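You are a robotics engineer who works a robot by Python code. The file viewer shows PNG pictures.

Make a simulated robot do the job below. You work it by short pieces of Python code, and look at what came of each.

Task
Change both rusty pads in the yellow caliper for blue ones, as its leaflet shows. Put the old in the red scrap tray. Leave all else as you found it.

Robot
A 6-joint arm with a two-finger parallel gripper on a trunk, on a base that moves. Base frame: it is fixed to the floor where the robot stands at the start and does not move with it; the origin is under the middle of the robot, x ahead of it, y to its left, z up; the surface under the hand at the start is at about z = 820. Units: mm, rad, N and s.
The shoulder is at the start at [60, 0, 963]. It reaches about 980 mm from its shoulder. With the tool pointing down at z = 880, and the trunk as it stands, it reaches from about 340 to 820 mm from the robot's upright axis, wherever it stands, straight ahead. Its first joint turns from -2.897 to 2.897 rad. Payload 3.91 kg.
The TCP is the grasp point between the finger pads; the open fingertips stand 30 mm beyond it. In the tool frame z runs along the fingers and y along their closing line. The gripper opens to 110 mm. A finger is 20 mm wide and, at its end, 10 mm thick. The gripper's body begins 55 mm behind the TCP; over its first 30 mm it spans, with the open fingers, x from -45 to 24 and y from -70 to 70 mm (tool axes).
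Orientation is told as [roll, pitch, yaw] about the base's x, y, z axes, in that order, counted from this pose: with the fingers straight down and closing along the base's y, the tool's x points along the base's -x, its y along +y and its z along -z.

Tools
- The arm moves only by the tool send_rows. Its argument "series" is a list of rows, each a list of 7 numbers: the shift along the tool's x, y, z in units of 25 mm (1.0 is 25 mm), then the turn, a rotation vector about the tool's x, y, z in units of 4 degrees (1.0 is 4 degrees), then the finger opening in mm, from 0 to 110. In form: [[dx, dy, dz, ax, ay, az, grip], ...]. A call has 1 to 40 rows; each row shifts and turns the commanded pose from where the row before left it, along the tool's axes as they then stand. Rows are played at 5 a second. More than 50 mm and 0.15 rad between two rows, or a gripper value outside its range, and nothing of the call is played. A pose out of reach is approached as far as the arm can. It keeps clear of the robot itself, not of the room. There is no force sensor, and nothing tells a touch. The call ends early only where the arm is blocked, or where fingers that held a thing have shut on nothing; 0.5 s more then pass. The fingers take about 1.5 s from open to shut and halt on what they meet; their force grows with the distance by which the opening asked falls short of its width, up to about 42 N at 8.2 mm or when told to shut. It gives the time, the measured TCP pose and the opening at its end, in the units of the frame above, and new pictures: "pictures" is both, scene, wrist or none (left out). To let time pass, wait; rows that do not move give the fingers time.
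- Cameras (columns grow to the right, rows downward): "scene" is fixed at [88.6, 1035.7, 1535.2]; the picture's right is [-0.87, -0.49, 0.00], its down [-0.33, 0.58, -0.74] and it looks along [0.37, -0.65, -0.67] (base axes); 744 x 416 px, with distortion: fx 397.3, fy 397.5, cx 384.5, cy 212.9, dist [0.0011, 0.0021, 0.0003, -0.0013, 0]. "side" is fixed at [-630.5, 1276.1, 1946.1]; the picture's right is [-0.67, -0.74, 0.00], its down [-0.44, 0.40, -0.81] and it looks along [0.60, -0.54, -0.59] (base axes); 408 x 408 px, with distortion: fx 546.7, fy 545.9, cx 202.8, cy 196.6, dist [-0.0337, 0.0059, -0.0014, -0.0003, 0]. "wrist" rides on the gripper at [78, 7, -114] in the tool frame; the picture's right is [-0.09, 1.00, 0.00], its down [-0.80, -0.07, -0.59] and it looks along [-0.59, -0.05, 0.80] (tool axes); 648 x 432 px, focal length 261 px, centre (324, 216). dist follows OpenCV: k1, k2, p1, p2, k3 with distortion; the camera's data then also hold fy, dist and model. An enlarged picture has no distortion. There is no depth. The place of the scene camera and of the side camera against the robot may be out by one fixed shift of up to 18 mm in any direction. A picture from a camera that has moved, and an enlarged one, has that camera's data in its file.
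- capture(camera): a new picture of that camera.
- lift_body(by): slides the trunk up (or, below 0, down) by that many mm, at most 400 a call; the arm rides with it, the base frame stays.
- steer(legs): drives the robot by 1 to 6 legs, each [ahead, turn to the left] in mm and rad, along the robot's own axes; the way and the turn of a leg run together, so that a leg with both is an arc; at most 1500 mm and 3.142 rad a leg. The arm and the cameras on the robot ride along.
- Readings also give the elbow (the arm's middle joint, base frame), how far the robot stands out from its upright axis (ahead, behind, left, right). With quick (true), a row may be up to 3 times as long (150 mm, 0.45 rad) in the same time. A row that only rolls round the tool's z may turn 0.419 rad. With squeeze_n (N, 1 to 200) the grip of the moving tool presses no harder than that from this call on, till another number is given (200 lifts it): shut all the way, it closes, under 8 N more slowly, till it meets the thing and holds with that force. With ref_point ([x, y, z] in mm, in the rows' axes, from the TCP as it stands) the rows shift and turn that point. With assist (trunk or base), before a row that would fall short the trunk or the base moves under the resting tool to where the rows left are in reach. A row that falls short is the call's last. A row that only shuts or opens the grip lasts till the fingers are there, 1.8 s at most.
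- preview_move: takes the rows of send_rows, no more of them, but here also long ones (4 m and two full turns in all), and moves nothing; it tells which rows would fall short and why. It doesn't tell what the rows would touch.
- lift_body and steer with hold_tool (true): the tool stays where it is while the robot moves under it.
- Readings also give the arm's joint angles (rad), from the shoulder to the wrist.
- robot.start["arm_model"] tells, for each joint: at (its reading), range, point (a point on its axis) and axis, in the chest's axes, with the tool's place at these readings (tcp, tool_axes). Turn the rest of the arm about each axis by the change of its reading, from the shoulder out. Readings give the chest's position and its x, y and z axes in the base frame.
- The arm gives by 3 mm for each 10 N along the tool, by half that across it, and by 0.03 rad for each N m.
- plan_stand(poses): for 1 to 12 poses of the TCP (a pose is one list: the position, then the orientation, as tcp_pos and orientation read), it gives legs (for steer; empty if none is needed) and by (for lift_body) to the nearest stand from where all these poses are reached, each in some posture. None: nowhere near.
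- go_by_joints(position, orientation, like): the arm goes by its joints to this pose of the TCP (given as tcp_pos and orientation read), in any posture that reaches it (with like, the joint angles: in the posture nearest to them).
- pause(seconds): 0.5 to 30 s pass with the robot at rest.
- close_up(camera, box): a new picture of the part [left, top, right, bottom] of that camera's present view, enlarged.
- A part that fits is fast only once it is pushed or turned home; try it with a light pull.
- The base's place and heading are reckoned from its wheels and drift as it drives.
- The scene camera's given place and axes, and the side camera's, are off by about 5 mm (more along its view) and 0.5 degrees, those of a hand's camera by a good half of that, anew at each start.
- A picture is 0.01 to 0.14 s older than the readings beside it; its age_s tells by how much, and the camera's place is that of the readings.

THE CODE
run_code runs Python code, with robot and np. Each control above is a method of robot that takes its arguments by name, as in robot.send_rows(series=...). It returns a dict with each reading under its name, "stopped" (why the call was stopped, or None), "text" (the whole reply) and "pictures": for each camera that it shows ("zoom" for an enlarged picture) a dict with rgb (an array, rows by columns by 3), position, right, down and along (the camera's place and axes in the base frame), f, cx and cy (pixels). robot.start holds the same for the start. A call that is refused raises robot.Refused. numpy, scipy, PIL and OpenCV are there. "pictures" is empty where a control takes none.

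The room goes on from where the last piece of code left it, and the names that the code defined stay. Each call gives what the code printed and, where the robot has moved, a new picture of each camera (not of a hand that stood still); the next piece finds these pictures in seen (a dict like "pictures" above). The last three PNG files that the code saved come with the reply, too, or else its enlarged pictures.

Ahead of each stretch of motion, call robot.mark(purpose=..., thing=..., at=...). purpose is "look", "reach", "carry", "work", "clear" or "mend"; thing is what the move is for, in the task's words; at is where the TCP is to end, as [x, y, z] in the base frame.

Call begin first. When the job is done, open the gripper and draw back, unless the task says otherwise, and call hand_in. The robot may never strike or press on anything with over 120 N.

Request:
begin()

```text
The code runs in /workdir/runs/start0.
time: 0.0
tcp_pos: [364.5, -224.1, 1111.2]
orientation: [0.0, 0.0, 0.001]
width: 109.9
joint angles: [0.632, -0.072, 0.0, 1.874, 0.0, 1.339, -0.632]
elbow: [65.0, -4.1, 1366.6]
trunk travel left (down, up): [-388.0, 222.0]
robot x, y, heading: [2.4, -3.5, 0.003]
stands out: [419.0, 260.0, 263.0, 293.0]
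chest position: [0.4, -0.1, 963.5]
chest axes: [[1.0, 0.0001, 0.0], [-0.0001, 1.0, 0.0], [0.0, 0.0, 1.0]]
at 0 s; pictures: scene, wrist, side
```

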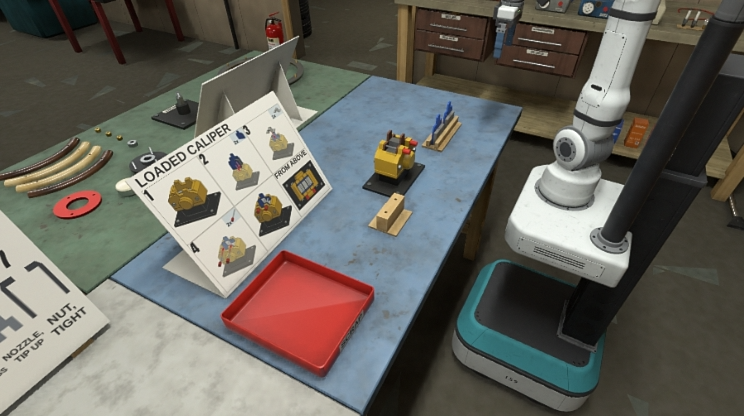

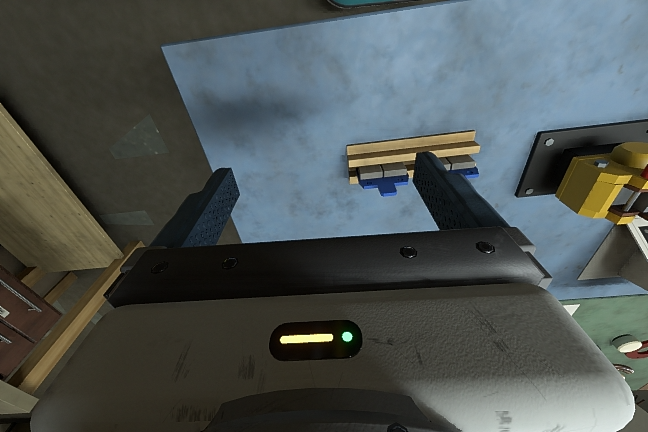

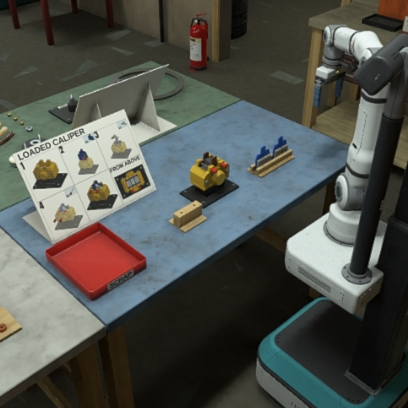

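```python
from PIL import Image
import cv2
def save(p,name):
    Image.fromarray(p['rgb']).save(name)
def zoom(cam,box,name):
    r=robot.close_up(camera=cam,box=box)
    p=r['pictures']['zoom']; save(p,name); return p
z1=zoom('scene',[125,85,340,300],'a.png')
z2=zoom('scene',[350,115,440,205],'b.png')
z3=zoom('side',[170,135,250,215],'c.png')
print(z1['rgb'].shape, {k:v for k,v in z1.items() if k!='rgb'})
print(robot.start.keys()); print(robot.start['arm_model'])
```

```text
(417, 744, 3) {'position': array([  88.6, 1035.7, 1535.2]), 'right': array([-0.8703, -0.4925,  0.    ]), 'down': array([-0.3293,  0.5819, -0.7436]), 'along': array([ 0.3663, -0.6472, -0.6686]), 'f': 770.9, 'cx': 665.9, 'cy': 248.0, 'age_s': 0.044}
dict_keys(['stopped', 'text', 'time', 'tcp_pos', 'orientation', 'width', 'joint angles', 'elbow', 'trunk travel left (down, up)', 'robot x, y, heading', 'stands out', 'chest position', 'chest axes', 'pictures', 'arm_model'])
{'at': [0.63233, -0.07226, 0.0, 1.87483, -0.00017, 1.33902, -0.63198], 'range': [[-2.86234, 2.86234], [-1.46608, 2.05949], [0.0, 0.0], [0.03491, 2.56563], [-2.86234, 2.86234], [-2.00713, 2.00713], [-3.00197, 3.00197]], 'point': [[60.0, 0.0, -159.8], [60.0, 0.0, 0.2], [53.0, 5.1, 119.8], [67.1, -5.2, 401.8], [167.0, -78.4, 411.4], [364.6, -223.2, 353.6], [364.6, -223.2, 283.6]], 'axis': [[0.0, 0.0, -1.0], [0.591, 0.8067, 0.0], [0.0, 0.0, 0.0], [0.591, 0.8067, 0.0], [0.7851, -0.5752, -0.2297], [0.591, 0.8067, -0.0001], [0.0, -0.0001, -1.0]], 'slides': [False, False, False, False, False, False, False], 'tcp': [364.6, -223.2, 148.6], 'tool_axes': [[-1.0, 0.0002, 0.0], [0.0002, 1.0, -0.0001], [0.0, -0.0001, -1.0]]}
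at 0 s; pictures: a.png, b.png, c.png
```

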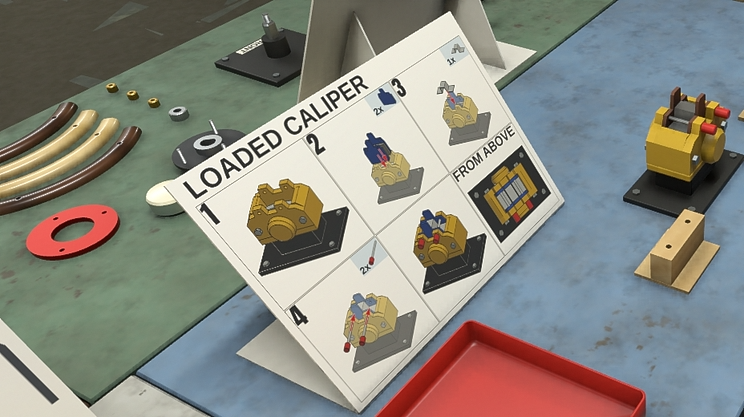

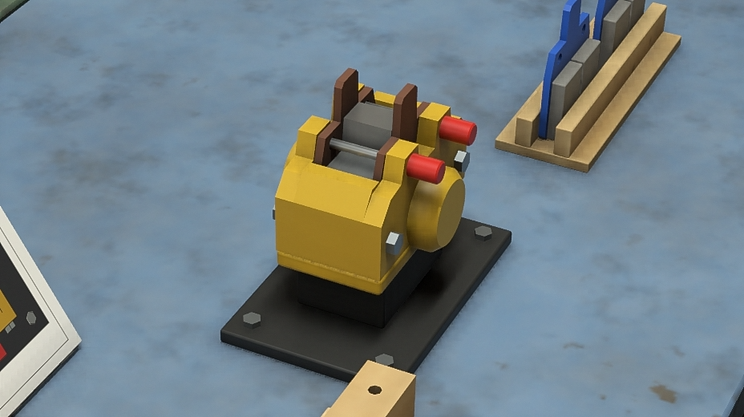

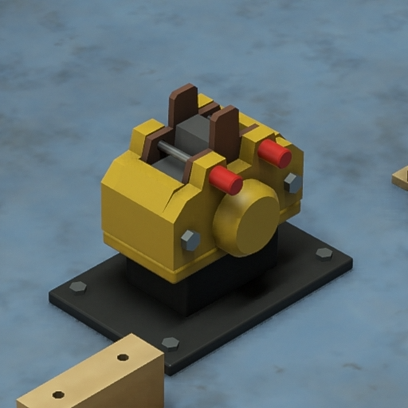

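```python
z1=zoom('scene',[205,130,275,200],'a.png')
z2=zoom('scene',[245,95,315,165],'b.png')
z3=zoom('scene',[270,150,335,215],'c.png')
```

```text
at 0 s; pictures: a.png, b.png, c.png
```

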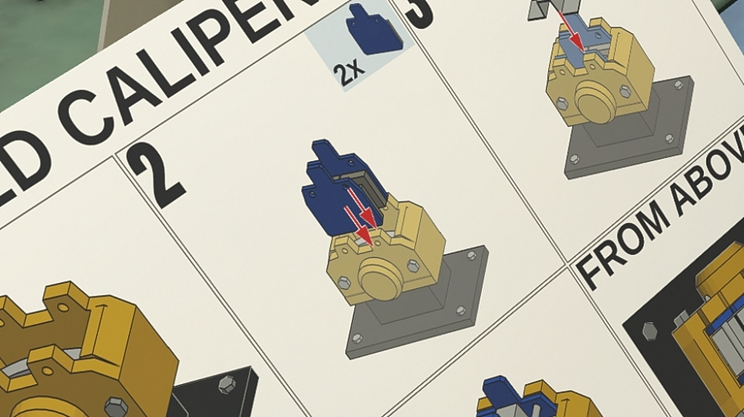

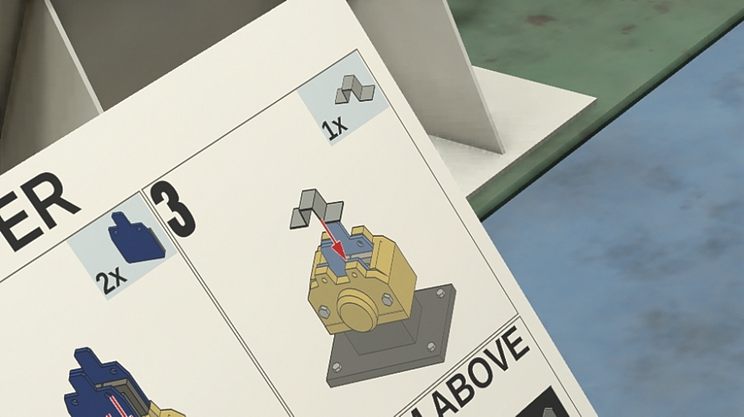

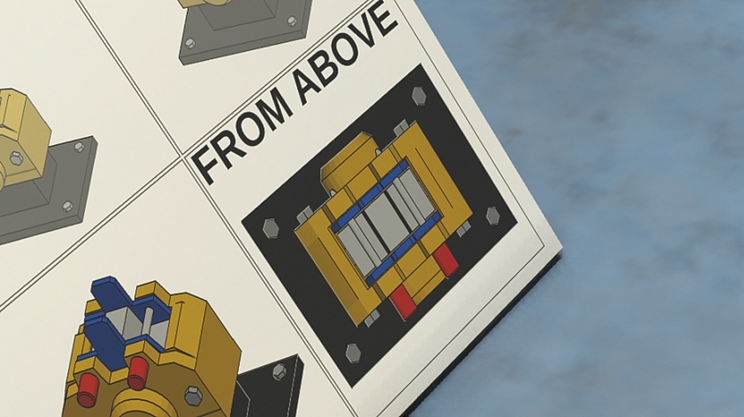

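```python
z1=zoom('scene',[195,205,275,285],'a.png')
z2=zoom('scene',[240,180,305,245],'b.png')
z3=zoom('scene',[160,168,230,233],'c.png')
```

```text
at 0 s; pictures: a.png, b.png, c.png
```

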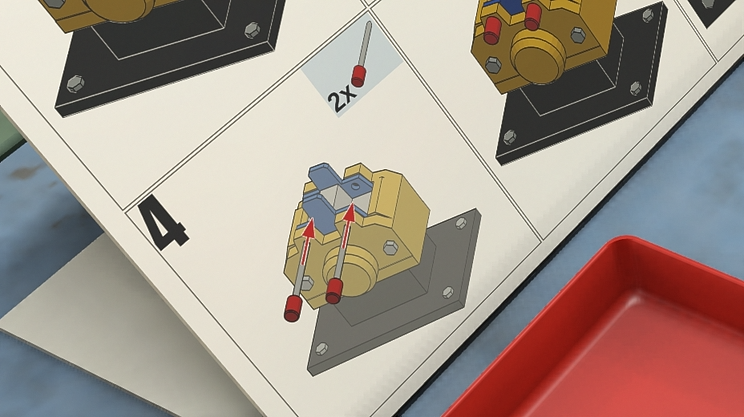

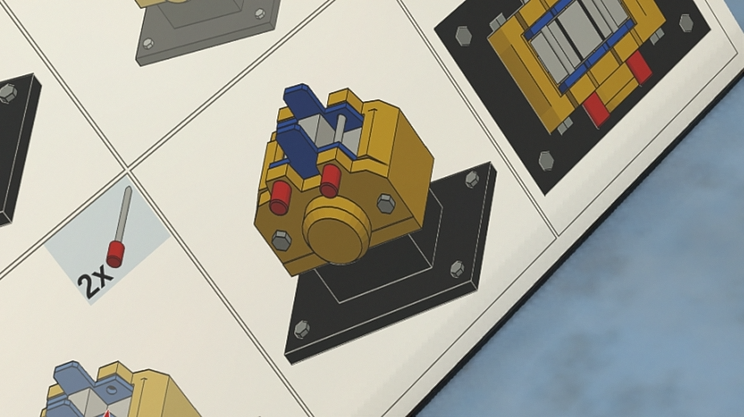

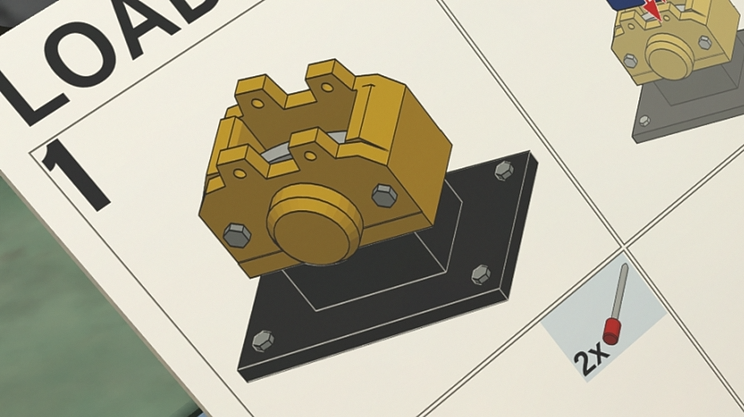

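```python
zs_cal=zoom('scene',[365,125,425,185],'a.png')
zs_pad=zoom('scene',[410,97,470,157],'b.png')
zs_blk=zoom('scene',[362,185,420,243],'c.png')
for z in (zs_cal,zs_pad,zs_blk): print({k:v for k,v in z.items() if k!='rgb'})
```

```text
{'position': array([  88.6, 1035.7, 1535.2]), 'right': array([-0.8703, -0.4925,  0.    ]), 'down': array([-0.3293,  0.5819, -0.7436]), 'along': array([ 0.3663, -0.6472, -0.6686]), 'f': 2761.1, 'cx': 298.9, 'cy': 610.6, 'age_s': 0.044}
{'position': array([  88.6, 1035.7, 1535.2]), 'right': array([-0.8703, -0.4925,  0.    ]), 'down': array([-0.3293,  0.5819, -0.7436]), 'along': array([ 0.3663, -0.6472, -0.6686]), 'f': 2757.4, 'cx': -13.7, 'cy': 804.4, 'age_s': 0.044}
{'position': array([  88.6, 1035.7, 1535.2]), 'right': array([-0.8703, -0.4925,  0.    ]), 'down': array([-0.3293,  0.5819, -0.7436]), 'along': array([ 0.3663, -0.6472, -0.6686]), 'f': 2855.7, 'cx': 325.2, 'cy': 200.3, 'age_s': 0.044}
at 0 s; pictures: a.png, b.png, c.png
```

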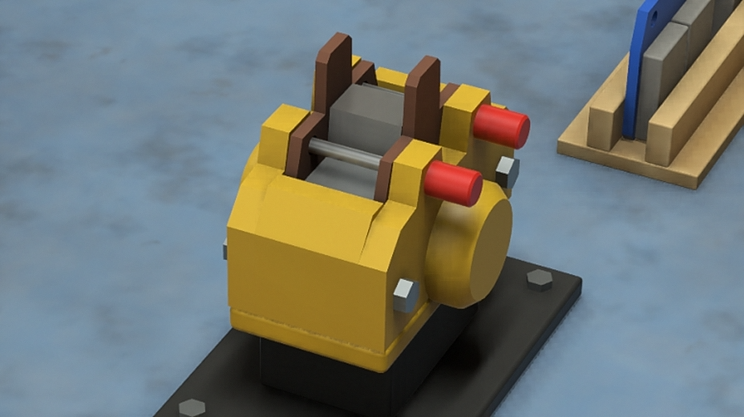

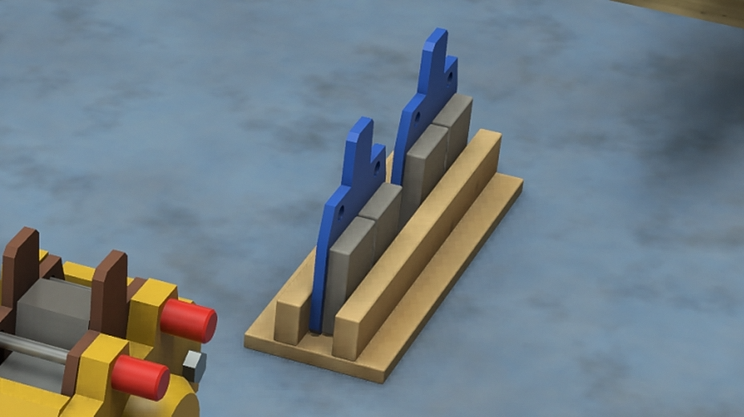

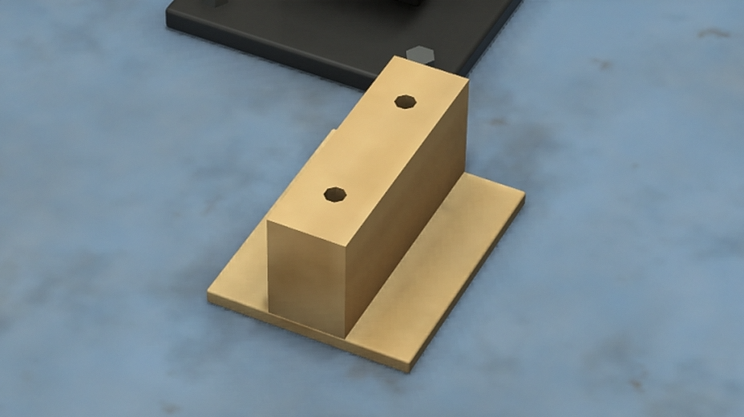

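```python
zd_cal=zoom('side',[177,143,243,209],'a.png')
zd_pad=zoom('side',[240,125,300,185],'b.png')
zd_blk=zoom('side',[158,185,218,245],'c.png')
for z in (zd_cal,zd_pad,zd_blk): print({k:v for k,v in z.items() if k!='rgb'})
```

```text
{'position': array([-630.5, 1276.1, 1946.1]), 'right': array([-0.6744, -0.7384,  0.    ]), 'down': array([-0.4361,  0.3983, -0.8069]), 'along': array([ 0.5958, -0.5442, -0.5906]), 'f': 3371.0, 'cx': 159.5, 'cy': 331.1, 'age_s': 0.053}
{'position': array([-630.5, 1276.1, 1946.1]), 'right': array([-0.6744, -0.7384,  0.    ]), 'down': array([-0.4361,  0.3983, -0.8069]), 'along': array([ 0.5958, -0.5442, -0.5906]), 'f': 3708.1, 'cx': -252.4, 'cy': 486.6, 'age_s': 0.053}
{'position': array([-630.5, 1276.1, 1946.1]), 'right': array([-0.6744, -0.7384,  0.    ]), 'down': array([-0.4361,  0.3983, -0.8069]), 'along': array([ 0.5958, -0.5442, -0.5906]), 'f': 3708.1, 'cx': 304.1, 'cy': 78.6, 'age_s': 0.053}
at 0 s; pictures: a.png, b.png, c.png
```

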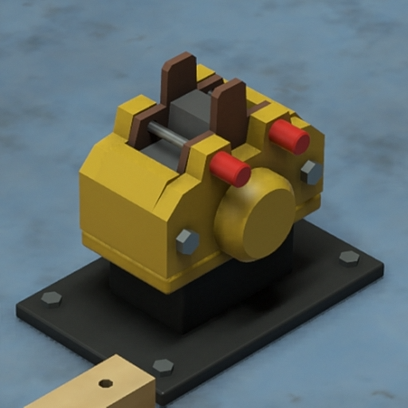

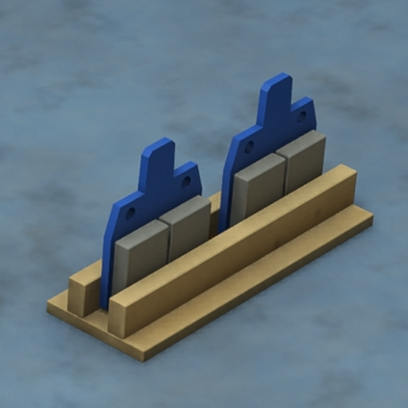

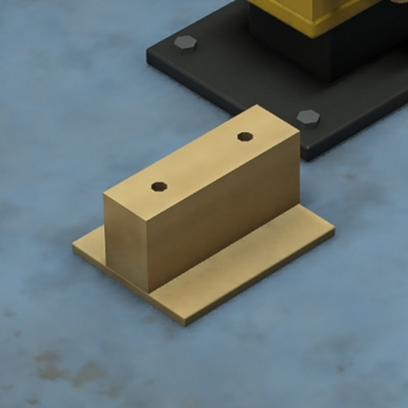

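```python
zw_pad=zoom('wrist',[335,110,495,215],'a.png')
zw_cal=zoom('wrist',[490,110,648,235],'b.png')
for z in (zw_pad,zw_cal): print({k:v for k,v in z.items() if k!='rgb'})
```

```text
{'position': array([ 286.9, -218. , 1223.9]), 'right': array([ 8.650e-02,  9.962e-01, -9.000e-04]), 'down': array([ 0.801 , -0.069 ,  0.5946]), 'along': array([ 0.5924, -0.0522, -0.8039]), 'f': 1056.4, 'cx': -44.6, 'cy': 432.7, 'age_s': 0.05}
{'position': array([ 286.9, -218. , 1223.9]), 'right': array([ 8.650e-02,  9.962e-01, -9.000e-04]), 'down': array([ 0.801 , -0.069 ,  0.5946]), 'along': array([ 0.5924, -0.0522, -0.8039]), 'f': 901.5, 'cx': -471.7, 'cy': 366.3, 'age_s': 0.05}
at 0 s; pictures: a.png, b.png
```

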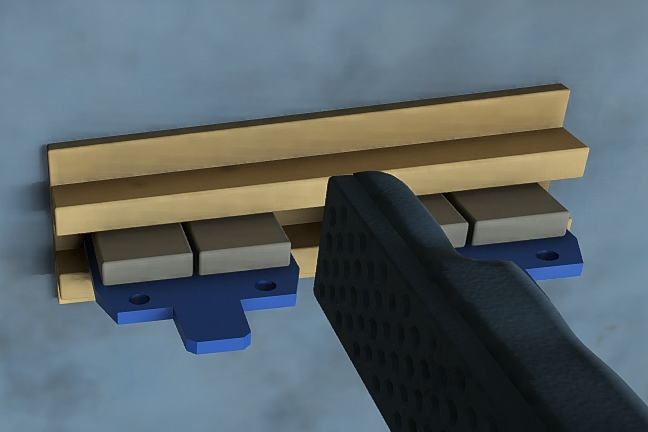

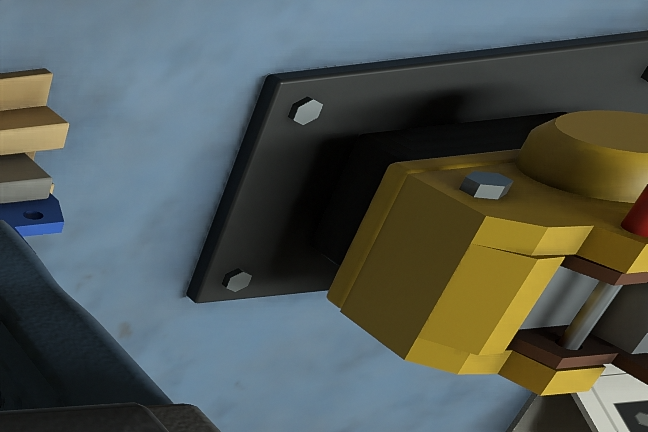

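```python
np.set_printoptions(precision=2,suppress=True,linewidth=160)
def ray(p,u,v):
    d=np.array(p['along'])+np.array(p['right'])*(u-p['cx'])/p['f']+np.array(p['down'])*(v-p['cy'])/p.get('fy',p['f'])
    return np.array(p['position'],float), d/np.linalg.norm(d)
def proj(p,X):
    d=np.array(X,float)-np.array(p['position']); z=d@p['along']
    return np.stack([p['cx']+p['f']*(d@p['right'])/z, p['cy']+p.get('fy',p['f'])*(d@p['down'])/z],-1)
def onz(p,u,v,z):
    o,d=ray(p,u,v); return o+d*(z-o[2])/d[2]
def tri(*obs):
    A=np.zeros((3,3));b=np.zeros(3)
    for p,u,v in obs:
        o,d=ray(p,u,v);M=np.eye(3)-np.outer(d,d);A+=M;b+=M@o
    X=np.linalg.solve(A,b)
    res=[np.linalg.norm(np.cross(X-ray(p,u,v)[0],ray(p,u,v)[1])) for p,u,v in obs]
    return X,np.array(res)
print('bolt --',tri((zs_cal,539,277),(zd_cal,349,257)),tri((zs_cal,539,277),(zw_cal,307,111)),tri((zd_cal,349,257),(zw_cal,307,111)))
print('bolt ++',tri((zs_cal,191,407),(zd_cal,51,298)))
print('bolt -+',tri((zs_blk,420,53),(zd_cal,163,366)))
print('pin1',tri((zs_cal,476,189),(zd_cal,242,175)))
print('pin2',tri((zs_cal,523,131),(zd_cal,301,143)))
print('hole1',tri((zs_blk,335,194),(zd_blk,159,186)))
print('hole2',tri((zs_blk,405,101),(zd_blk,245,136)))
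print('padtab far',tri((zs_pad,438,32),(zd_pad,277,78)),tri((zs_pad,438,32),(zw_pad,220,346)),tri((zw_pad,220,346),(zd_pad,277,78)))
print('padtab near',tri((zs_pad,362,121),(zd_pad,158,142)))
print('rack corner',tri((zs_pad,523,179),(zd_pad,373,214)),tri((zs_pad,523,179),(zw_pad,48,150)),tri((zd_pad,373,214),(zw_pad,48,150)))
print('rack corner2',tri((zs_pad,384,370),(zd_pad,144,351)),tri((zs_pad,384,370),(zw_pad,570,89)),tri((zd_pad,144,351),(zw_pad,570,89)))
print('old tab far',tri((zs_cal,337,38),(zd_cal,179,57)))
print('old tab near',tri((zs_cal,427,61),(zd_cal,229,83)))
```

```text
bolt -- (array([497.37,  93.89, 812.81]), array([4.65, 4.65])) (array([476.29, 119.42, 833.06]), array([11.46, 11.46])) (array([469.26, 119.69, 830.34]), array([4.08, 4.08]))
bolt ++ (array([587.68, 247.56, 808.86]), array([4.1, 4.1]))
bolt -+ (array([491.78, 246.88, 812.6 ]), array([4.47, 4.47]))
pin1 (array([481.52, 198.42, 924.82]), array([4.32, 4.32]))
pin2 (array([483.89, 150.9 , 924.34]), array([4.76, 4.76]))
hole1 (array([459.89, 373.4 , 851.08]), array([3.39, 3.39]))
hole2 (array([462.27, 315.91, 851.11]), array([3.72, 3.72]))
padtab far (array([ 515.92, -174.49,  903.52]), array([6.29, 6.29])) (array([ 496.85, -143.79,  919.39]), array([11.94, 11.94])) (array([ 487.59, -143.95,  917.53]), array([3.22, 3.22]))
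padtab near (array([511.63, -71.14, 904.75]), array([5.82, 5.82]))
rack corner (array([ 480.31, -231.22,  805.3 ]), array([5.72, 5.72])) (array([ 458.75, -194.81,  828.03]), array([12.42, 12.42])) (array([ 449.25, -194.69,  826.35]), array([3.15, 3.15]))
rack corner2 (array([471.39, -26.19, 806.44]), array([5.07, 5.07])) (array([450.76,   3.26, 828.25]), array([11.57, 11.57])) (array([442.9 ,   3.37, 825.5 ]), array([3.39, 3.39]))
old tab far (array([555.46, 178.03, 959.89]), array([5.32, 5.32]))
old tab near (array([515.13, 177.5 , 961.01]), array([5.19, 5.19]))
at 0 s; pictures: none, as the robot has not moved
```

```python
zs_g=zoom('scene',[478,0,538,66],'a.png')
zd_g=zoom('side',[298,50,364,116],'b.png')
zw_g=zoom('wrist',[130,130,530,270],'c.png')
print(proj(zs_g,[364.5,-224.1+60,1081.2]),proj(zs_g,[364.5,-224.1-60,1081.2]))
print(proj(zd_g,[364.5,-224.1+60,1081.2]),proj(zd_g,[364.5,-224.1-60,1081.2]))
for sy in(-55,55):
  for sx in (-10,10): print(sx,sy,proj(zw_g,[364.5+sx,-224.1+sy,1081.2]))
print({k:v for k,v in robot.start.items() if k not in('pictures','arm_model','text')})
for c,p in robot.start['pictures'].items(): print(c,{k:(v.tolist() if hasattr(v,'tolist') else v) for k,v in p.items() if k!='rgb'})
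```

```text
[335.64 385.81] [407.45 305.81]
[112.24 353.34] [240.78 289.81]
-10 -55 [167.44 171.04]
10 -55 [181.99 215.85]
-10 55 [466.14 147.29]
10 55 [459.63 195.39]
{'stopped': None, 'time': 0.0, 'tcp_pos': [364.5, -224.1, 1111.2], 'orientation': [0.0, 0.0, 0.001], 'width': 109.9, 'joint angles': [0.632, -0.072, 0.0, 1.874, 0.0, 1.339, -0.632], 'elbow': [65.0, -4.1, 1366.6], 'trunk travel left (down, up)': [-388.0, 222.0], 'robot x, y, heading': [2.4, -3.5, 0.003], 'stands out': [419.0, 260.0, 263.0, 293.0], 'chest position': [0.4, -0.1, 963.5], 'chest axes': [[1.0, 0.0001, 0.0], [-0.0001, 1.0, 0.0], [0.0, 0.0, 1.0]]}
scene {'position': [88.6, 1035.7, 1535.2], 'right': [-0.8703, -0.4925, 0.0], 'down': [-0.3293, 0.5819, -0.7436], 'along': [0.3663, -0.6472, -0.6686], 'f': 397.3, 'cx': 384.5, 'cy': 212.9, 'fy': 397.5, 'dist': [0.0011, 0.0021, 0.0003, -0.0013, 0.0], 'model': 'radial', 'age_s': 0.044}
wrist {'position': [286.9, -218.0, 1223.9], 'right': [0.0865, 0.9962, -0.0009], 'down': [0.801, -0.069, 0.5946], 'along': [0.5924, -0.0522, -0.8039], 'f': 260.9, 'cx': 324.0, 'cy': 216.0, 'age_s': 0.05}
side {'position': [-630.5, 1276.1, 1946.1], 'right': [-0.6744, -0.7384, 0.0], 'down': [-0.4361, 0.3983, -0.8069], 'along': [0.5958, -0.5442, -0.5906], 'f': 546.7, 'cx': 202.8, 'cy': 196.6, 'fy': 545.9, 'dist': [-0.0337, 0.0059, -0.0014, -0.0003, 0.0], 'model': 'radial', 'age_s': 0.053}
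at 0 s; pictures: a.png, b.png, c.png
```

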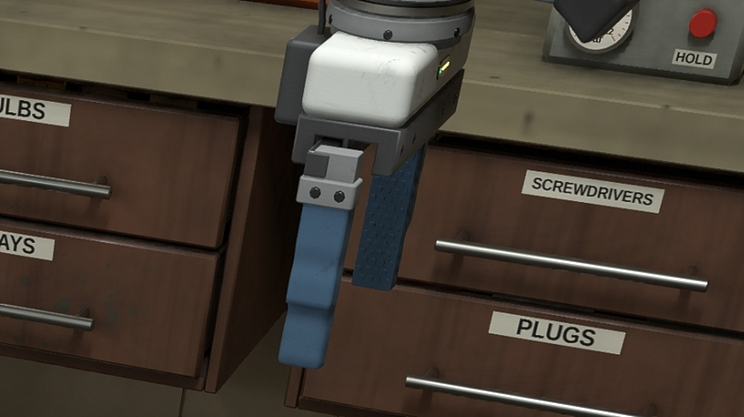

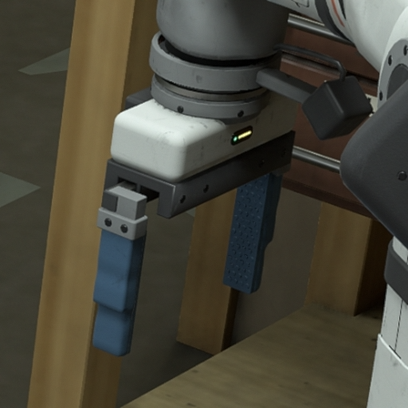

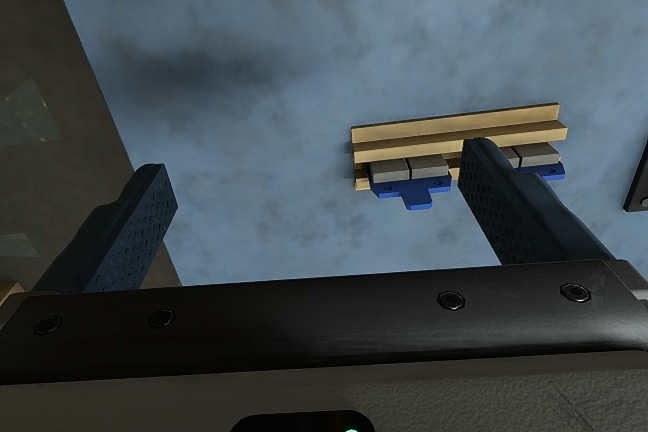

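```python
def bright(p,name,g=0.55):
    Image.fromarray((255*(p['rgb']/255.)**g).astype(np.uint8)).save(name)
zw_fl=zoom('wrist',[170,150,278,222],'a.png'); bright(zw_fl,'a.png')
zw_fr=zoom('wrist',[380,140,488,212],'b.png'); bright(zw_fr,'b.png')
zs_tray=zoom('scene',[210,240,390,385],'c.png')
print(zw_fl['f'])
```

```text
1565.1
at 0 s; pictures: a.png, b.png, c.png
```

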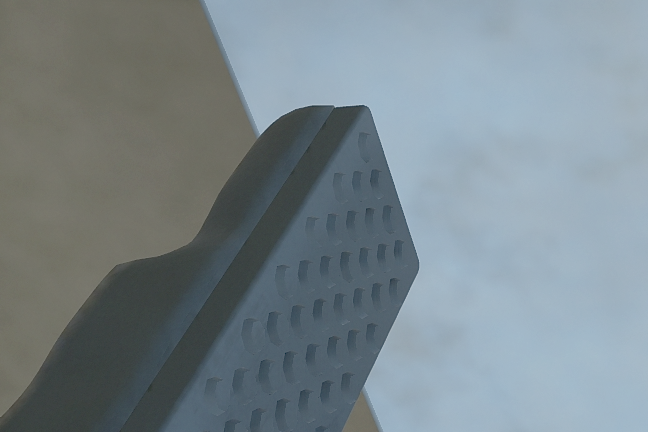

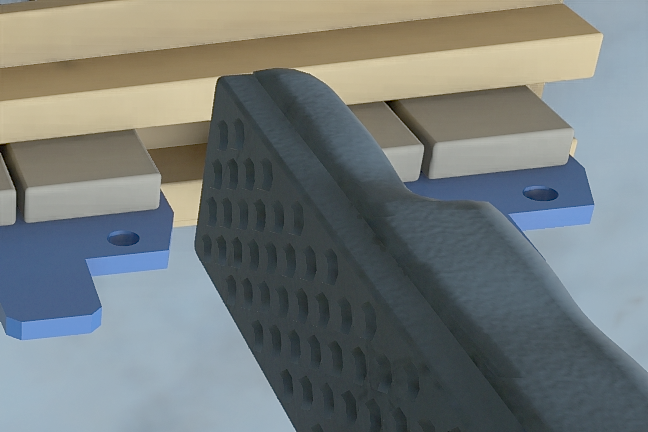

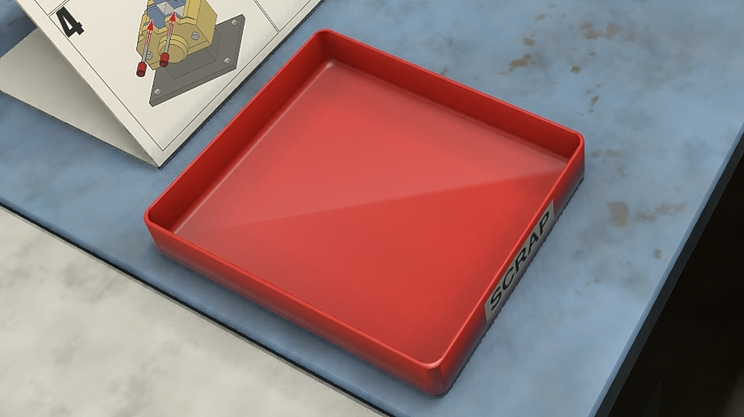

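```python
from scipy.spatial.transform import Rotation as Rot
from scipy.optimize import least_squares
R0=np.diag([-1.,1,-1])
def Rof(o): return Rot.from_euler('xyz',o).as_matrix()@R0
def oof(R): return Rot.from_matrix(R@R0.T).as_euler('xyz')
POSE={'s':dict(p=np.array(robot.start['tcp_pos']),R=Rof(robot.start['orientation']),w=109.9)}
def camR(p):
    M=np.stack([p['right'],p['down'],p['along']],1); U,_,V=np.linalg.svd(M); return U@V
w0=robot.start['pictures']['wrist']
print(POSE['s']['R'].T@(w0['position']-POSE['s']['p'])); print(np.round(POSE['s']['R'].T@camR(w0),4).tolist())
OBS=[] # (cam,posekey,pic,name or toolpoint,u,v,sig)
def add(cam,key,pic,sig=1.5,**pts):
    q={k:v for k,v in pic.items() if k!='rgb'}
    for n,(u,v) in pts.items(): OBS.append((cam,key,q,n,u,v,sig))
def addtool(cam,key,pic,tp,u,v,sig=2.5):
    q={k:v for k,v in pic.items() if k!='rgb'}
    OBS.append((cam,key,q,tuple(tp),u,v,sig))
addtool('wrist','s',zw_fl,(10,-55,30),369,104);addtool('wrist','s',zw_fl,(-10,-55,30),420,267)
addtool('wrist','s',zw_fr,(10,55,30),217,74);addtool('wrist','s',zw_fr,(-10,55,30),194,252)
addtool('scene','s',zs_g,(-10,-55,30),352,285);addtool('scene','s',zs_g,(10,-55,30),391,291)
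addtool('side','s',zd_g,(-10,-55,30),224,283);addtool('side','s',zd_g,(10,-55,30),249,294)
add('scene',None,zs_cal,bmm=(539,277),bpp=(191,407),pin1=(476,189),pin2=(523,131),otf=(337,38),otn=(427,61))
add('side',None,zd_cal,bmm=(349,256),bpp=(51,297),bmp=(163,365),pin1=(243,175),pin2=(301,143),otf=(179,57),otn=(229,83))
add('wrist','s',zw_cal,bmm=(308,112),bpm=(238,282),plmm=(275,74))
add('scene',None,zs_cal,plmm=(582,277)); add('side',None,zd_cal,plmm=(384,263),plpp=(16,305))
add('scene',None,zs_blk,bmp=(420,53),h1=(335,194),h2=(405,101),kpp=(266,219),kmp=(346,247),kmm=(469,79),kpm=(394,55),fpp=(207,291),fmp=(409,364),fmm=(525,192),plpp=(166,11))
add('side',None,zd_blk,h1=(159,186),h2=(245,136),kpp=(104,193),kmp=(146,221),kmm=(300,130),kpm=(257,104),fpp=(72,243),fmp=(185,319),fmm=(335,226))
add('scene',None,zs_pad,ntB=(438,32),ntA=(362,121),rmm=(523,179),rmp=(384,370),rpp=(245,334),rtmp=(358,322),rtmm=(502,133),hB1=(417,116),hB2=(451,77),hA1=(342,210),hA2=(378,166))
add('side',None,zd_pad,ntB=(277,78),ntA=(158,142),rmm=(373,214),rmp=(144,351),rpp=(47,301),rtmp=(124,307),rtmm=(357,172),hB1=(249,146),hB2=(302,116),hA1=(130,213),hA2=(186,181))
add('wrist','s',zw_pad,ntB=(220,346),rmm=(48,150),rmp=(570,89),rtmp=(589,148),rtmm=(55,208),hB1=(265,286),hB2=(139,299),hA1=(547,256))
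ZPRI={}
CAL={'scene':np.zeros(6),'side':np.zeros(6),'wrist':np.zeros(6)}; DP={}; PT={}
def fix(cam,pic,key=None,cal=None,dp=None):
    c=(cal or CAL)[cam]; Rc=camR(pic); o=np.array(pic['position'],float)+Rc@c[:3]; Rc=Rc@Rot.from_rotvec(c[3:]).as_matrix()
    d=(dp if dp is not None else DP).get(key) if cam=='wrist' else None
    if d is not None:
        Q=Rot.from_rotvec(d[3:]).as_matrix(); p=POSE[key]['p']; o=p+Q@(o-p)+d[:3]; Rc=Q@Rc
    q=dict(pic); q.update(position=o,right=Rc[:,0],down=Rc[:,1],along=Rc[:,2]); return q
def ba(verbose=True,sp=0.5,sr=0.002):
    global CAL,DP,PT
    names=sorted({o[3] for o in OBS if isinstance(o[3],str)})
    names=[n for n in names if len({(o[0],o[1] if o[0]=='wrist' else None) for o in OBS if o[3]==n})>=2]
    keys=sorted({o[1] for o in OBS if o[1]})
    X0=[PT[n] if n in PT else tri(*[(fix(o[0],o[2]),o[4],o[5]) for o in OBS if o[3]==n])[0] for n in names]
    x0=np.concatenate([CAL['scene'],CAL['side'],CAL['wrist']]+[DP.get(k,np.zeros(6)) for k in keys]+X0)
    use=[o for o in OBS if not isinstance(o[3],str) or o[3] in names]
    def unpack(x):
        cal=dict(scene=x[:6],side=x[6:12],wrist=x[12:18]); dp={k:x[18+6*i:24+6*i] for i,k in enumerate(keys)}
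        b=18+6*len(keys); return cal,dp,{n:x[b+3*i:b+3*i+3] for i,n in enumerate(names)}
    def res(x):
        cal,dp,pt=unpack(x); r=[]; cache={}
        for cam,key,pic,n,u,v,s in use:
            if isinstance(n,str): X=pt[n]
            else: X=POSE[key]['p']+dp[key][:3]+Rot.from_rotvec(dp[key][3:]).as_matrix()@POSE[key]['R']@np.array(n)
            if id(pic) not in cache: cache[id(pic)]=fix(cam,pic,key,cal,dp)
            r+=list((proj(cache[id(pic)],X)-[u,v])/s)
        for c in('scene','side'): r+=list(cal[c][:3]/12)+list(cal[c][3:]/0.008)
        r+=list(cal['wrist'][:3]/3)+list(cal['wrist'][3:]/0.005)
        for k in keys: r+=list(dp[k][:3]/sp)+list(dp[k][3:]/sr)
        for n,(z,s) in ZPRI.items(): r.append((pt[n][2]-z)/s)
        for grp in LEVEL:
            g=[n for n in grp if n in pt]
            if len(g)>1:
                zz=np.array([pt[n][2] for n in g]); r+=list((zz-zz.mean())/0.2)
        return np.array(r)
    sc=np.array(([1]*3+[.002]*3)*(3+len(keys))+[1]*(3*len(names)))
    S=least_squares(res,x0,x_scale=sc,loss='soft_l1',f_scale=2)
    CAL,DP,PT=unpack(S.x); sd=np.sqrt(np.diag(np.linalg.inv(S.jac.T@S.jac))); c2,d2,p2=unpack(sd)
    if verbose:
        for c in CAL: print(c,CAL[c][:3],np.degrees(CAL[c][3:]),'sd',c2[c][:3],np.degrees(c2[c][3:]))
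        for k in keys: print(' pose',k,DP[k][:3],np.degrees(DP[k][3:]))
        for n in names: print(n,PT[n],'sd',p2[n])
        r=S.fun
        print('rms',np.sqrt(np.mean(r[:2*len(use)]**2)))
        for i,o in enumerate(use):
            if np.hypot(*r[2*i:2*i+2])>2.5: print('  bad',o[0],o[1],o[3],r[2*i:2*i+2]*o[6])
LEVEL=[['bmm','bpp','bmp','bpm'],['h1','h2','kpp','kmp','kmm','kpm'],['fpp','fmp','fmm'],['rmm','rmp','rpp','fmm_'],['rtmp','rtmm'],['plmm','plpp','plmp','plpm']]
ZPRI={'rmm':(826,2),'fmp':(824,2)}
ba()
```

```text
[  77.59    6.18 -112.7 ]
[[-0.0875, -0.8009, -0.5923], [0.9962, -0.0698, -0.0528], [0.0009, -0.5947, 0.804]]
scene [4.76 9.11 3.94] [-0.06  0.52  0.03] sd [5.12 4.18 5.89] [0.18 0.23 0.2 ]
side [7.22 2.84 3.9 ] [ 0.   -0.13 -0.26] sd [7.9  6.69 8.05] [0.2  0.22 0.18]
wrist [0.38 2.7  0.35] [-0.15  0.23  0.02] sd [0.81 0.67 0.4 ] [0.23 0.25 0.12]
 pose s [0.02 0.01 0.05] [ 0.05 -0.01 -0.02]
bmm [468.88 120.72 832.  ] sd [1.76 2.25 1.45]
bmp [463.3  269.69 832.01] sd [2.17 2.73 1.47]
bpp [552.84 274.33 832.  ] sd [2.48 2.74 1.47]
fmm [396.55 312.87 823.6 ] sd [2.36 3.3  1.63]
fmp [392.14 412.6  823.6 ] sd [2.59 3.5  1.61]
fpp [471.6  415.76 823.6 ] sd [2.79 3.49 1.63]
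h1 [433.46 391.82 867.89] sd [2.64 3.46 1.81]
h2 [435.75 335.83 867.89] sd [2.5  3.36 1.81]
hA1 [481.34 -20.79 885.23] sd [1.41 1.58 1.23]
hA2 [482.62 -66.11 885.68] sd [2.05 3.16 2.15]
hB1 [ 485.11 -120.24  885.28] sd [1.35 1.31 1.24]
hB2 [ 486.3  -165.91  885.45] sd [1.34 1.26 1.26]
kmm [421.46 313.31 867.89] sd [2.41 3.33 1.81]
kmp [417.24 413.49 867.89] sd [2.66 3.5  1.82]
kpm [451.39 314.59 867.88] sd [2.49 3.32 1.81]
kpp [447.52 414.48 867.87] sd [2.74 3.5  1.82]
ntA [483.7  -41.54 919.81] sd [2.01 3.14 2.03]
ntB [ 488.02 -142.98  918.34] sd [1.26 1.18 1.16]
otf [527.22 200.81 972.8 ] sd [2.72 3.73 2.35]
otn [488.71 199.36 973.23] sd [2.57 3.7  2.27]
pin1 [456.17 218.86 937.3 ] sd [2.49 3.64 2.29]
pin2 [457.89 173.72 937.79] sd [2.36 3.54 2.21]
plmm [454.61 104.72 826.33] sd [1.77 2.2  1.48]
plpp [566.09 289.09 826.33] sd [2.6  2.77 1.5 ]
rmm [ 450.62 -193.68  825.99] sd [1.41 1.4  1.27]
rmp [443.21   4.52 826.02] sd [1.54 1.77 1.28]
rpp [511.72   8.16 826.  ] sd [1.89 2.02 1.29]
rtmm [ 465.07 -193.24  847.7 ] sd [1.38 1.35 1.28]
rtmp [458.16   5.48 847.67] sd [1.51 1.74 1.27]
rms 0.42463746824069737
  bad wrist s plmm [0.67 4.66]
at 0 s; pictures: none, as the robot has not moved
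```

```python
S=lambda p:fix('scene',p); D=lambda p:fix('side',p)
psi=np.radians(2.3); C=np.array([510.9,197.5,0])
def Rz(a): return Rot.from_euler('z',a).as_matrix()
def toC(X): return Rz(psi).T@(np.array(X)-C)
def frC(*x): return C+Rz(psi)@np.array(x,float)
for n,a,b in [('near ear +y,+x',(394,161),(190,147)),('near ear +y,-x',(424,170),(205,156)),('near ear -y,+x',(412,139),(215,134)),('far +y+x',(262,124),(118,106)),('far +y -x',(290,133),(133,115)),('far -y+x',(283,104),(142,95)),('boss c',(491,247),(269,221)),('body corner',(386,273),(168,222)),('body corner far',(228,227),(79,171))]:
    X,r=tri((S(zs_cal),*a),(D(zd_cal),*b)); print(n,toC(X),r)
sc=S(robot.start['pictures']['scene']); sd_=D(robot.start['pictures']['side'])
for n,a,b in [('leaf top -y',(273,91),(123,109)),('leaf bot -y',(333,189),(156,189)),('leaf bot +y',(226,297),(52,243)),('leaf top +y',(126,180),(13,156))]:
    print(n,tri((sc,*a),(sd_,*b)))
for a,b in [((322,29),(98,223)),((585,135),(146,258)),((437,367),(91,293)),((144,217),(44,251))]:
    print('tray',tri((S(zs_tray),*a),(sd_,*b)))
print('table edge',onz(sc,521,108,820),onz(sc,362,410,820))
AM=robot.start['arm_model']; q0=np.array(AM['at']); QR=np.array(AM['range'])
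def fk(q,full=False):
    R=np.eye(3);t=np.zeros(3);pts=[]
    for i in range(7):
        ax=np.array(AM['axis'][i]);p=np.array(AM['point'][i]); pts.append(R@p+t)
        if i==2: continue
        Q=Rot.from_rotvec(ax/np.linalg.norm(ax)*(q[i]-q0[i])).as_matrix()
        t=R@(p-Q@p)+t; R=R@Q
    P=R@np.array(AM['tcp'])+t; Rt=R@np.array(AM['tool_axes']).T
    return (P,Rt,pts) if full else (P,Rt)
J=[0,1,3,4,5,6]
def ik(P,R,cz,qi):
    def f(x):
        q=np.zeros(7);q[J]=x;p,r=fk(q); return np.r_[(p+[0.4,-0.1,cz]-P)/200,Rot.from_matrix(r.T@R).as_rotvec()]
    s=least_squares(f,np.array(qi)[J]); q=np.zeros(7);q[J]=s.x; return q,s.cost
def Rt(tilt,yaw=0):  # tilt deg: fingers lean toward the yawed +x
    return Rz(psi+np.radians(yaw))@Rot.from_euler('y',-np.radians(tilt)).as_matrix()@R0
for cz in (963,863,763):
  for th in (35,45):
    print('cz',cz,'th',th); q=q0
    for tip,t,yw in [(frC(-45,23,934),th,0),(frC(-130,23,934),th,0),(frC(-130,-23,934),th,0),(np.array([400,300,1000]),0,0),(np.array([435,392,970]),th-90,0),(np.array([435,392,900]),th-90,0)]:
        R=Rt(t,yw); q,c=ik(tip-30*R[:,2],R,cz,q); print(q,round(c,5),((q<QR[:,0])|(q>QR[:,1])).any(), fk(q,True)[2][5]+[0,0,cz])
```

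```text
near ear +y,+x [-23.57  33.7  946.4 ] [0.11 0.11]
near ear +y,-x [-37.17  35.9  947.83] [0.03 0.03]
near ear -y,+x [-21.13  12.05 943.61] [0.11 0.11]
far +y+x [ 34.1   32.21 945.6 ] [0.01 0.01]
far +y -x [ 21.48  32.95 945.7 ] [0.1 0.1]
far -y+x [ 34.51  13.39 944.24] [0.03 0.03]
boss c [-52.33   0.55 895.95] [0.18 0.18]
body corner [-33.76  60.31 914.67] [0.19 0.19]
body corner far [ 33.12  63.18 916.99] [0.43 0.43]
leaf top -y (array([ 779.76,  350.37, 1088.29]), array([0.87, 0.87]))
leaf bot -y (array([627.27, 345.13, 833.83]), array([1.25, 1.25]))
leaf bot +y (array([610.61, 760.32, 839.09]), array([0.65, 0.65]))
leaf top +y (array([899.8 , 709.35, 999.38]), array([2.7, 2.7]))
tray (array([579.25, 611.78, 857.48]), array([1.62, 1.62]))
tray (array([345.26, 601.13, 861.04]), array([0.93, 0.93]))
tray (array([338.19, 793.42, 855.75]), array([0.85, 0.85]))
tray (array([570.88, 805.24, 859.92]), array([0.95, 0.95]))
table edge [ 299.5  -419.14  820.  ] [248.97 808.7  820.  ]
cz 963 th 35
[-0.67  0.04  0.    2.31 -0.93  0.43  1.42] 0.0 False [ 329.94  213.36 1126.5 ]
[-0.85 -0.11  0.    2.48 -0.96  0.53  1.6 ] 0.0 False [ 245.    209.95 1126.5 ]
[-0.72 -0.19  0.    2.55 -0.95  0.46  1.48] 0.0 False [ 246.85  163.98 1126.5 ]
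[-0.72  0.16  0.    1.84 -0.    1.15  0.68] 0.0 False [ 399.61  300.09 1235.  ]
[-0.61  0.88  0.    1.03  0.53  2.05  0.62] 0.0 True [ 626.95  399.81 1104.79]
[-0.61  0.94  0.    1.09  0.5   1.94  0.55] 0.0 False [ 626.95  399.81 1034.79]
cz 963 th 45
[-0.73  0.04  0.    2.41  1.64 -0.47 -1.12] 0.0 False [ 298.58  212.09 1100.17]
[-0.94 -0.1   0.    2.56  1.75 -0.6  -1.06] 0.0 False [ 213.64  208.68 1100.17]
[-0.81 -0.19  0.    2.65  1.68 -0.52 -1.09] 0.0 True [ 215.49  162.71 1100.17]
[-0.72  0.16  0.    1.84  3.14 -1.15 -2.46] 0.0 True [ 399.59  300.09 1235.  ]
[-0.64  0.78  0.    1.11  3.57 -1.9  -2.55] 0.0 True [ 600.63  398.76 1136.17]
[-0.64  0.85  0.    1.19  3.56 -1.77 -2.61] 0.0 True [ 600.63  398.76 1066.17]
cz 863 th 35
[-0.67 -0.1   0.    2.15 -0.58  0.66  1.02] 0.0 False [ 329.94  213.35 1126.5 ]
[-0.85 -0.26  0.    2.3  -0.64  0.76  1.21] 0.0 False [ 245.01  209.94 1126.5 ]
[-0.72 -0.35  0.    2.37 -0.58  0.71  1.05] 0.0 False [ 246.85  163.98 1126.5 ]
[-0.72  0.11  0.    1.62 -0.    1.41  0.68] 0.0 False [ 399.61  300.09 1235.  ]
[-0.61  0.83  0.    0.83  0.61  2.25  0.77] 0.0 True [ 626.95  399.81 1104.78]
[-0.61  0.86  0.    0.98  0.54  2.11  0.65] 0.0 True [ 626.95  399.81 1034.78]
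cz 863 th 45
[-0.73 -0.13  0.    2.26 -0.97  0.58  1.41] 0.0 False [ 298.58  212.1  1100.17]
[-0.94 -0.29  0.    2.4  -0.97  0.74  1.55] 0.0 False [ 213.65  208.69 1100.17]
[-0.81 -0.39  0.    2.47 -0.93  0.66  1.41] 0.0 False [ 215.5   162.72 1100.17]
[-0.72  0.11  0.    1.62 -0.    1.41  0.68] 0.0 False [ 399.61  300.09 1235.  ]
[-0.64  0.75  0.    0.91  0.48  2.12  0.71] 0.0 True [ 600.64  398.75 1136.17]
[-0.64  0.77  0.    1.07  0.44  1.96  0.63] 0.0 False [ 600.64  398.75 1066.17]
cz 763 th 35
[-0.67 -0.16  0.    1.93 -0.44  0.9   0.82] 0.0 False [ 329.94  213.35 1126.5 ]
[-0.85 -0.32  0.    2.07 -0.51  1.01  1.  ] 0.0 False [ 245.01  209.94 1126.5 ]
[-0.72 -0.41  0.    2.13 -0.45  0.97  0.85] 0.0 False [ 246.85  163.98 1126.5 ]
[-0.72  0.13  0.    1.32 -0.    1.69  0.68] 0.0 False [ 399.61  300.09 1235.  ]
[-0.61  0.99  0.    0.26  0.94  2.56  1.21] 0.0 True [ 626.95  399.81 1104.78]
[-0.61  0.84  0.    0.74  0.65  2.32  0.83] 0.0 True [ 626.95  399.81 1034.78]
cz 763 th 45
[-0.73 -0.21  0.    2.05 -0.7   0.77  1.06] 0.0 False [ 298.58  212.09 1100.18]
[-0.94 -0.37  0.    2.18 -0.76  0.93  1.24] 0.0 False [ 213.65  208.68 1100.17]
[-0.81 -0.46  0.    2.24 -0.69  0.88  1.09] 0.0 False [ 215.5   162.72 1100.17]
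[-0.72  0.13  0.    1.32 -0.    1.69  0.68] 0.0 False [ 399.61  300.09 1235.  ]
[-0.64  0.86  0.    0.43  0.66  2.43  0.98] 0.0 True [ 600.64  398.76 1136.17]
[-0.64  0.76  0.    0.82  0.51  2.2   0.76] 0.0 True [ 600.64  398.75 1066.17]
at 0 s; pictures: none, as the robot has not moved
```

```python
for cz in (863,883,903):
    print('cz',cz); q=np.array([-.8,-.3,0,2.3,-.9,.6,1.4])
    for tip,t,yw in [(frC(-45,-23,934),45,0),(frC(-45,23,934),45,0),(frC(-135,-23,934),45,0)]:
        R=Rt(t,yw); q,c=ik(tip-30*R[:,2],R,cz,q); print('  cal',q,round(c,5))
    for yw in (0,-15,-30,-45):
      q=np.array([-.6,.7,0,1,.5,1.9,.7])
      for tip in ([435,392,965],[435,336,900]):
        R=Rt(-45,yw); q,c=ik(np.array(tip)-30*R[:,2],R,cz,q); print('  blk',yw,q,round(c,5),fk(q,True)[2][5]+[0,0,cz])
    for tip,yw in (([485,-143,980],90),([485,-143,980],-90),([485,-42,980],90),([510,197,1050],-90),([510,197,1050],90)):
        R=Rt(0,yw); q,c=ik(np.array(tip)-30*R[:,2],R,cz,q0*[0,1,1,1,1,1,0]); print('  pad',yw,q,round(c,5))
```

```text
cz 863
  cal [-0.6  -0.2   0.    2.32 -0.92  0.49  1.28] 0.0
  cal [-0.73 -0.13  0.    2.26 -0.97  0.58  1.41] 0.0
  cal [-0.82 -0.4   0.    2.48 -0.93  0.67  1.42] 0.0
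  blk 0 [-0.64  0.75  0.    0.92  0.48  2.11  0.71] 0.0 [ 600.64  398.75 1131.17]
  blk 0 [-0.57  0.67  0.    1.24  0.39  1.92  0.53] 0.0 [ 600.64  342.75 1066.17]
  blk -15 [-0.59  0.65  0.    1.09  0.58  1.94  0.87] 0.0 [ 596.71  355.55 1131.17]
  blk -15 [-0.51  0.6   0.    1.36  0.5   1.79  0.69] 0.0 [ 596.71  299.55 1066.17]
  blk -30 [-0.54  0.55  0.    1.27  0.66  1.76  1.01] 0.0 [ 581.72  314.84 1131.17]
  blk -30 [-0.46  0.52  0.    1.49  0.61  1.64  0.82] 0.0 [ 581.72  258.84 1066.17]
  blk -45 [-0.51  0.44  0.    1.44  0.74  1.56  1.13] 0.0 [ 556.72  279.4  1131.17]
  blk -45 [-0.42  0.43  0.    1.64  0.71  1.47  0.95] 0.0 [ 556.72  223.4  1066.17]
  pad 90 [ 0.32  0.1   0.    1.68 -0.    1.36 -1.94] 0.0
  pad -90 [ 0.32  0.1   0.    1.68 -0.    1.36  1.21] 0.0
  pad 90 [ 0.1   0.05  0.    1.75 -0.    1.35 -1.71] 0.0
  pad -90 [-0.41  0.21  0.    1.36 -0.    1.57  1.94] 0.0
  pad 90 [-0.41  0.21  0.    1.36 -0.    1.57 -1.2 ] 0.0
cz 883
  cal [-0.6  -0.17  0.    2.36 -1.02  0.46  1.4 ] 0.0
  cal [-0.73 -0.1   0.    2.3  -1.05  0.54  1.51] 0.0
  cal [-0.82 -0.37  0.    2.52 -1.    0.64  1.51] 0.0
  blk 0 [-0.64  0.75  0.    0.97  0.47  2.06  0.68] 0.0 [ 600.64  398.75 1131.17]
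  blk 0 [-0.57  0.69  0.    1.27  0.38  1.88  0.51] 0.0 [ 600.64  342.75 1066.17]
  blk -15 [-0.59  0.66  0.    1.14  0.57  1.9   0.84] 0.0 [ 596.71  355.55 1131.17]
  blk -15 [-0.51  0.62  0.    1.38  0.5   1.75  0.66] 0.0 [ 596.71  299.55 1066.17]
  blk -30 [-0.54  0.56  0.    1.31  0.66  1.72  0.98] 0.0 [ 581.72  314.84 1131.17]
  blk -30 [-0.46  0.54  0.    1.52  0.61  1.6   0.8 ] 0.0 [ 581.72  258.84 1066.17]
  blk -45 [-0.51  0.46  0.    1.47  0.74  1.53  1.1 ] 0.0 [ 556.72  279.4  1131.17]
  blk -45 [-0.42  0.45  0.    1.66  0.72  1.44  0.92] 0.0 [ 556.72  223.4  1066.17]
  pad 90 [ 0.32  0.11  0.    1.73 -0.    1.3  -1.94] 0.0
  pad -90 [ 0.32  0.11  0.    1.73 -0.    1.3   1.21] 0.0
  pad 90 [ 0.1   0.06  0.    1.79 -0.    1.29 -1.71] 0.0
  pad -90 [-0.41  0.21  0.    1.42 -0.    1.52  1.94] 0.0
  pad 90 [-0.41  0.21  0.    1.42 -0.    1.52 -1.2 ] 0.0
cz 903
  cal [-0.6  -0.14  0.    2.39 -1.15  0.43  1.53] 0.0
  cal [-0.73 -0.07  0.    2.33 -1.15  0.51  1.62] 0.0
  cal [-0.82 -0.34  0.    2.55 -1.09  0.6   1.62] 0.0
  blk 0 [-0.64  0.76  0.    1.02  0.46  2.02  0.65] 0.0 [ 600.64  398.75 1131.17]
  blk 0 [-0.57  0.7   0.    1.29  0.38  1.84  0.49] 0.0 [ 600.64  342.75 1066.17]
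  blk -15 [-0.59  0.67  0.    1.17  0.56  1.86  0.81] 0.0 [ 596.71  355.55 1131.17]
  blk -15 [-0.51  0.64  0.    1.41  0.5   1.72  0.64] 0.0 [ 596.71  299.55 1066.17]
  blk -30 [-0.54  0.57  0.    1.34  0.65  1.68  0.95] 0.0 [ 581.72  314.84 1131.17]
  blk -30 [-0.46  0.56  0.    1.54  0.61  1.57  0.77] 0.0 [ 581.72  258.84 1066.17]
  blk -45 [-0.51  0.47  0.    1.51  0.74  1.49  1.07] 0.0 [ 556.72  279.4  1131.17]
  blk -45 [-0.42  0.48  0.    1.69  0.72  1.41  0.88] 0.0 [ 556.72  223.4  1066.17]
  pad 90 [ 0.32  0.12  0.    1.77 -0.    1.25 -1.94] 0.0
  pad -90 [ 0.32  0.12  0.    1.77 -0.    1.25  1.21] 0.0
  pad 90 [ 0.1   0.07  0.    1.84 -0.    1.24 -1.71] 0.0
  pad -90 [-0.41  0.21  0.    1.47 -0.    1.46  1.94] 0.0
  pad 90 [-0.41  0.21  0.    1.47 -0.    1.46 -1.2 ] 0.0
at 0 s; pictures: none, as the robot has not moved
```

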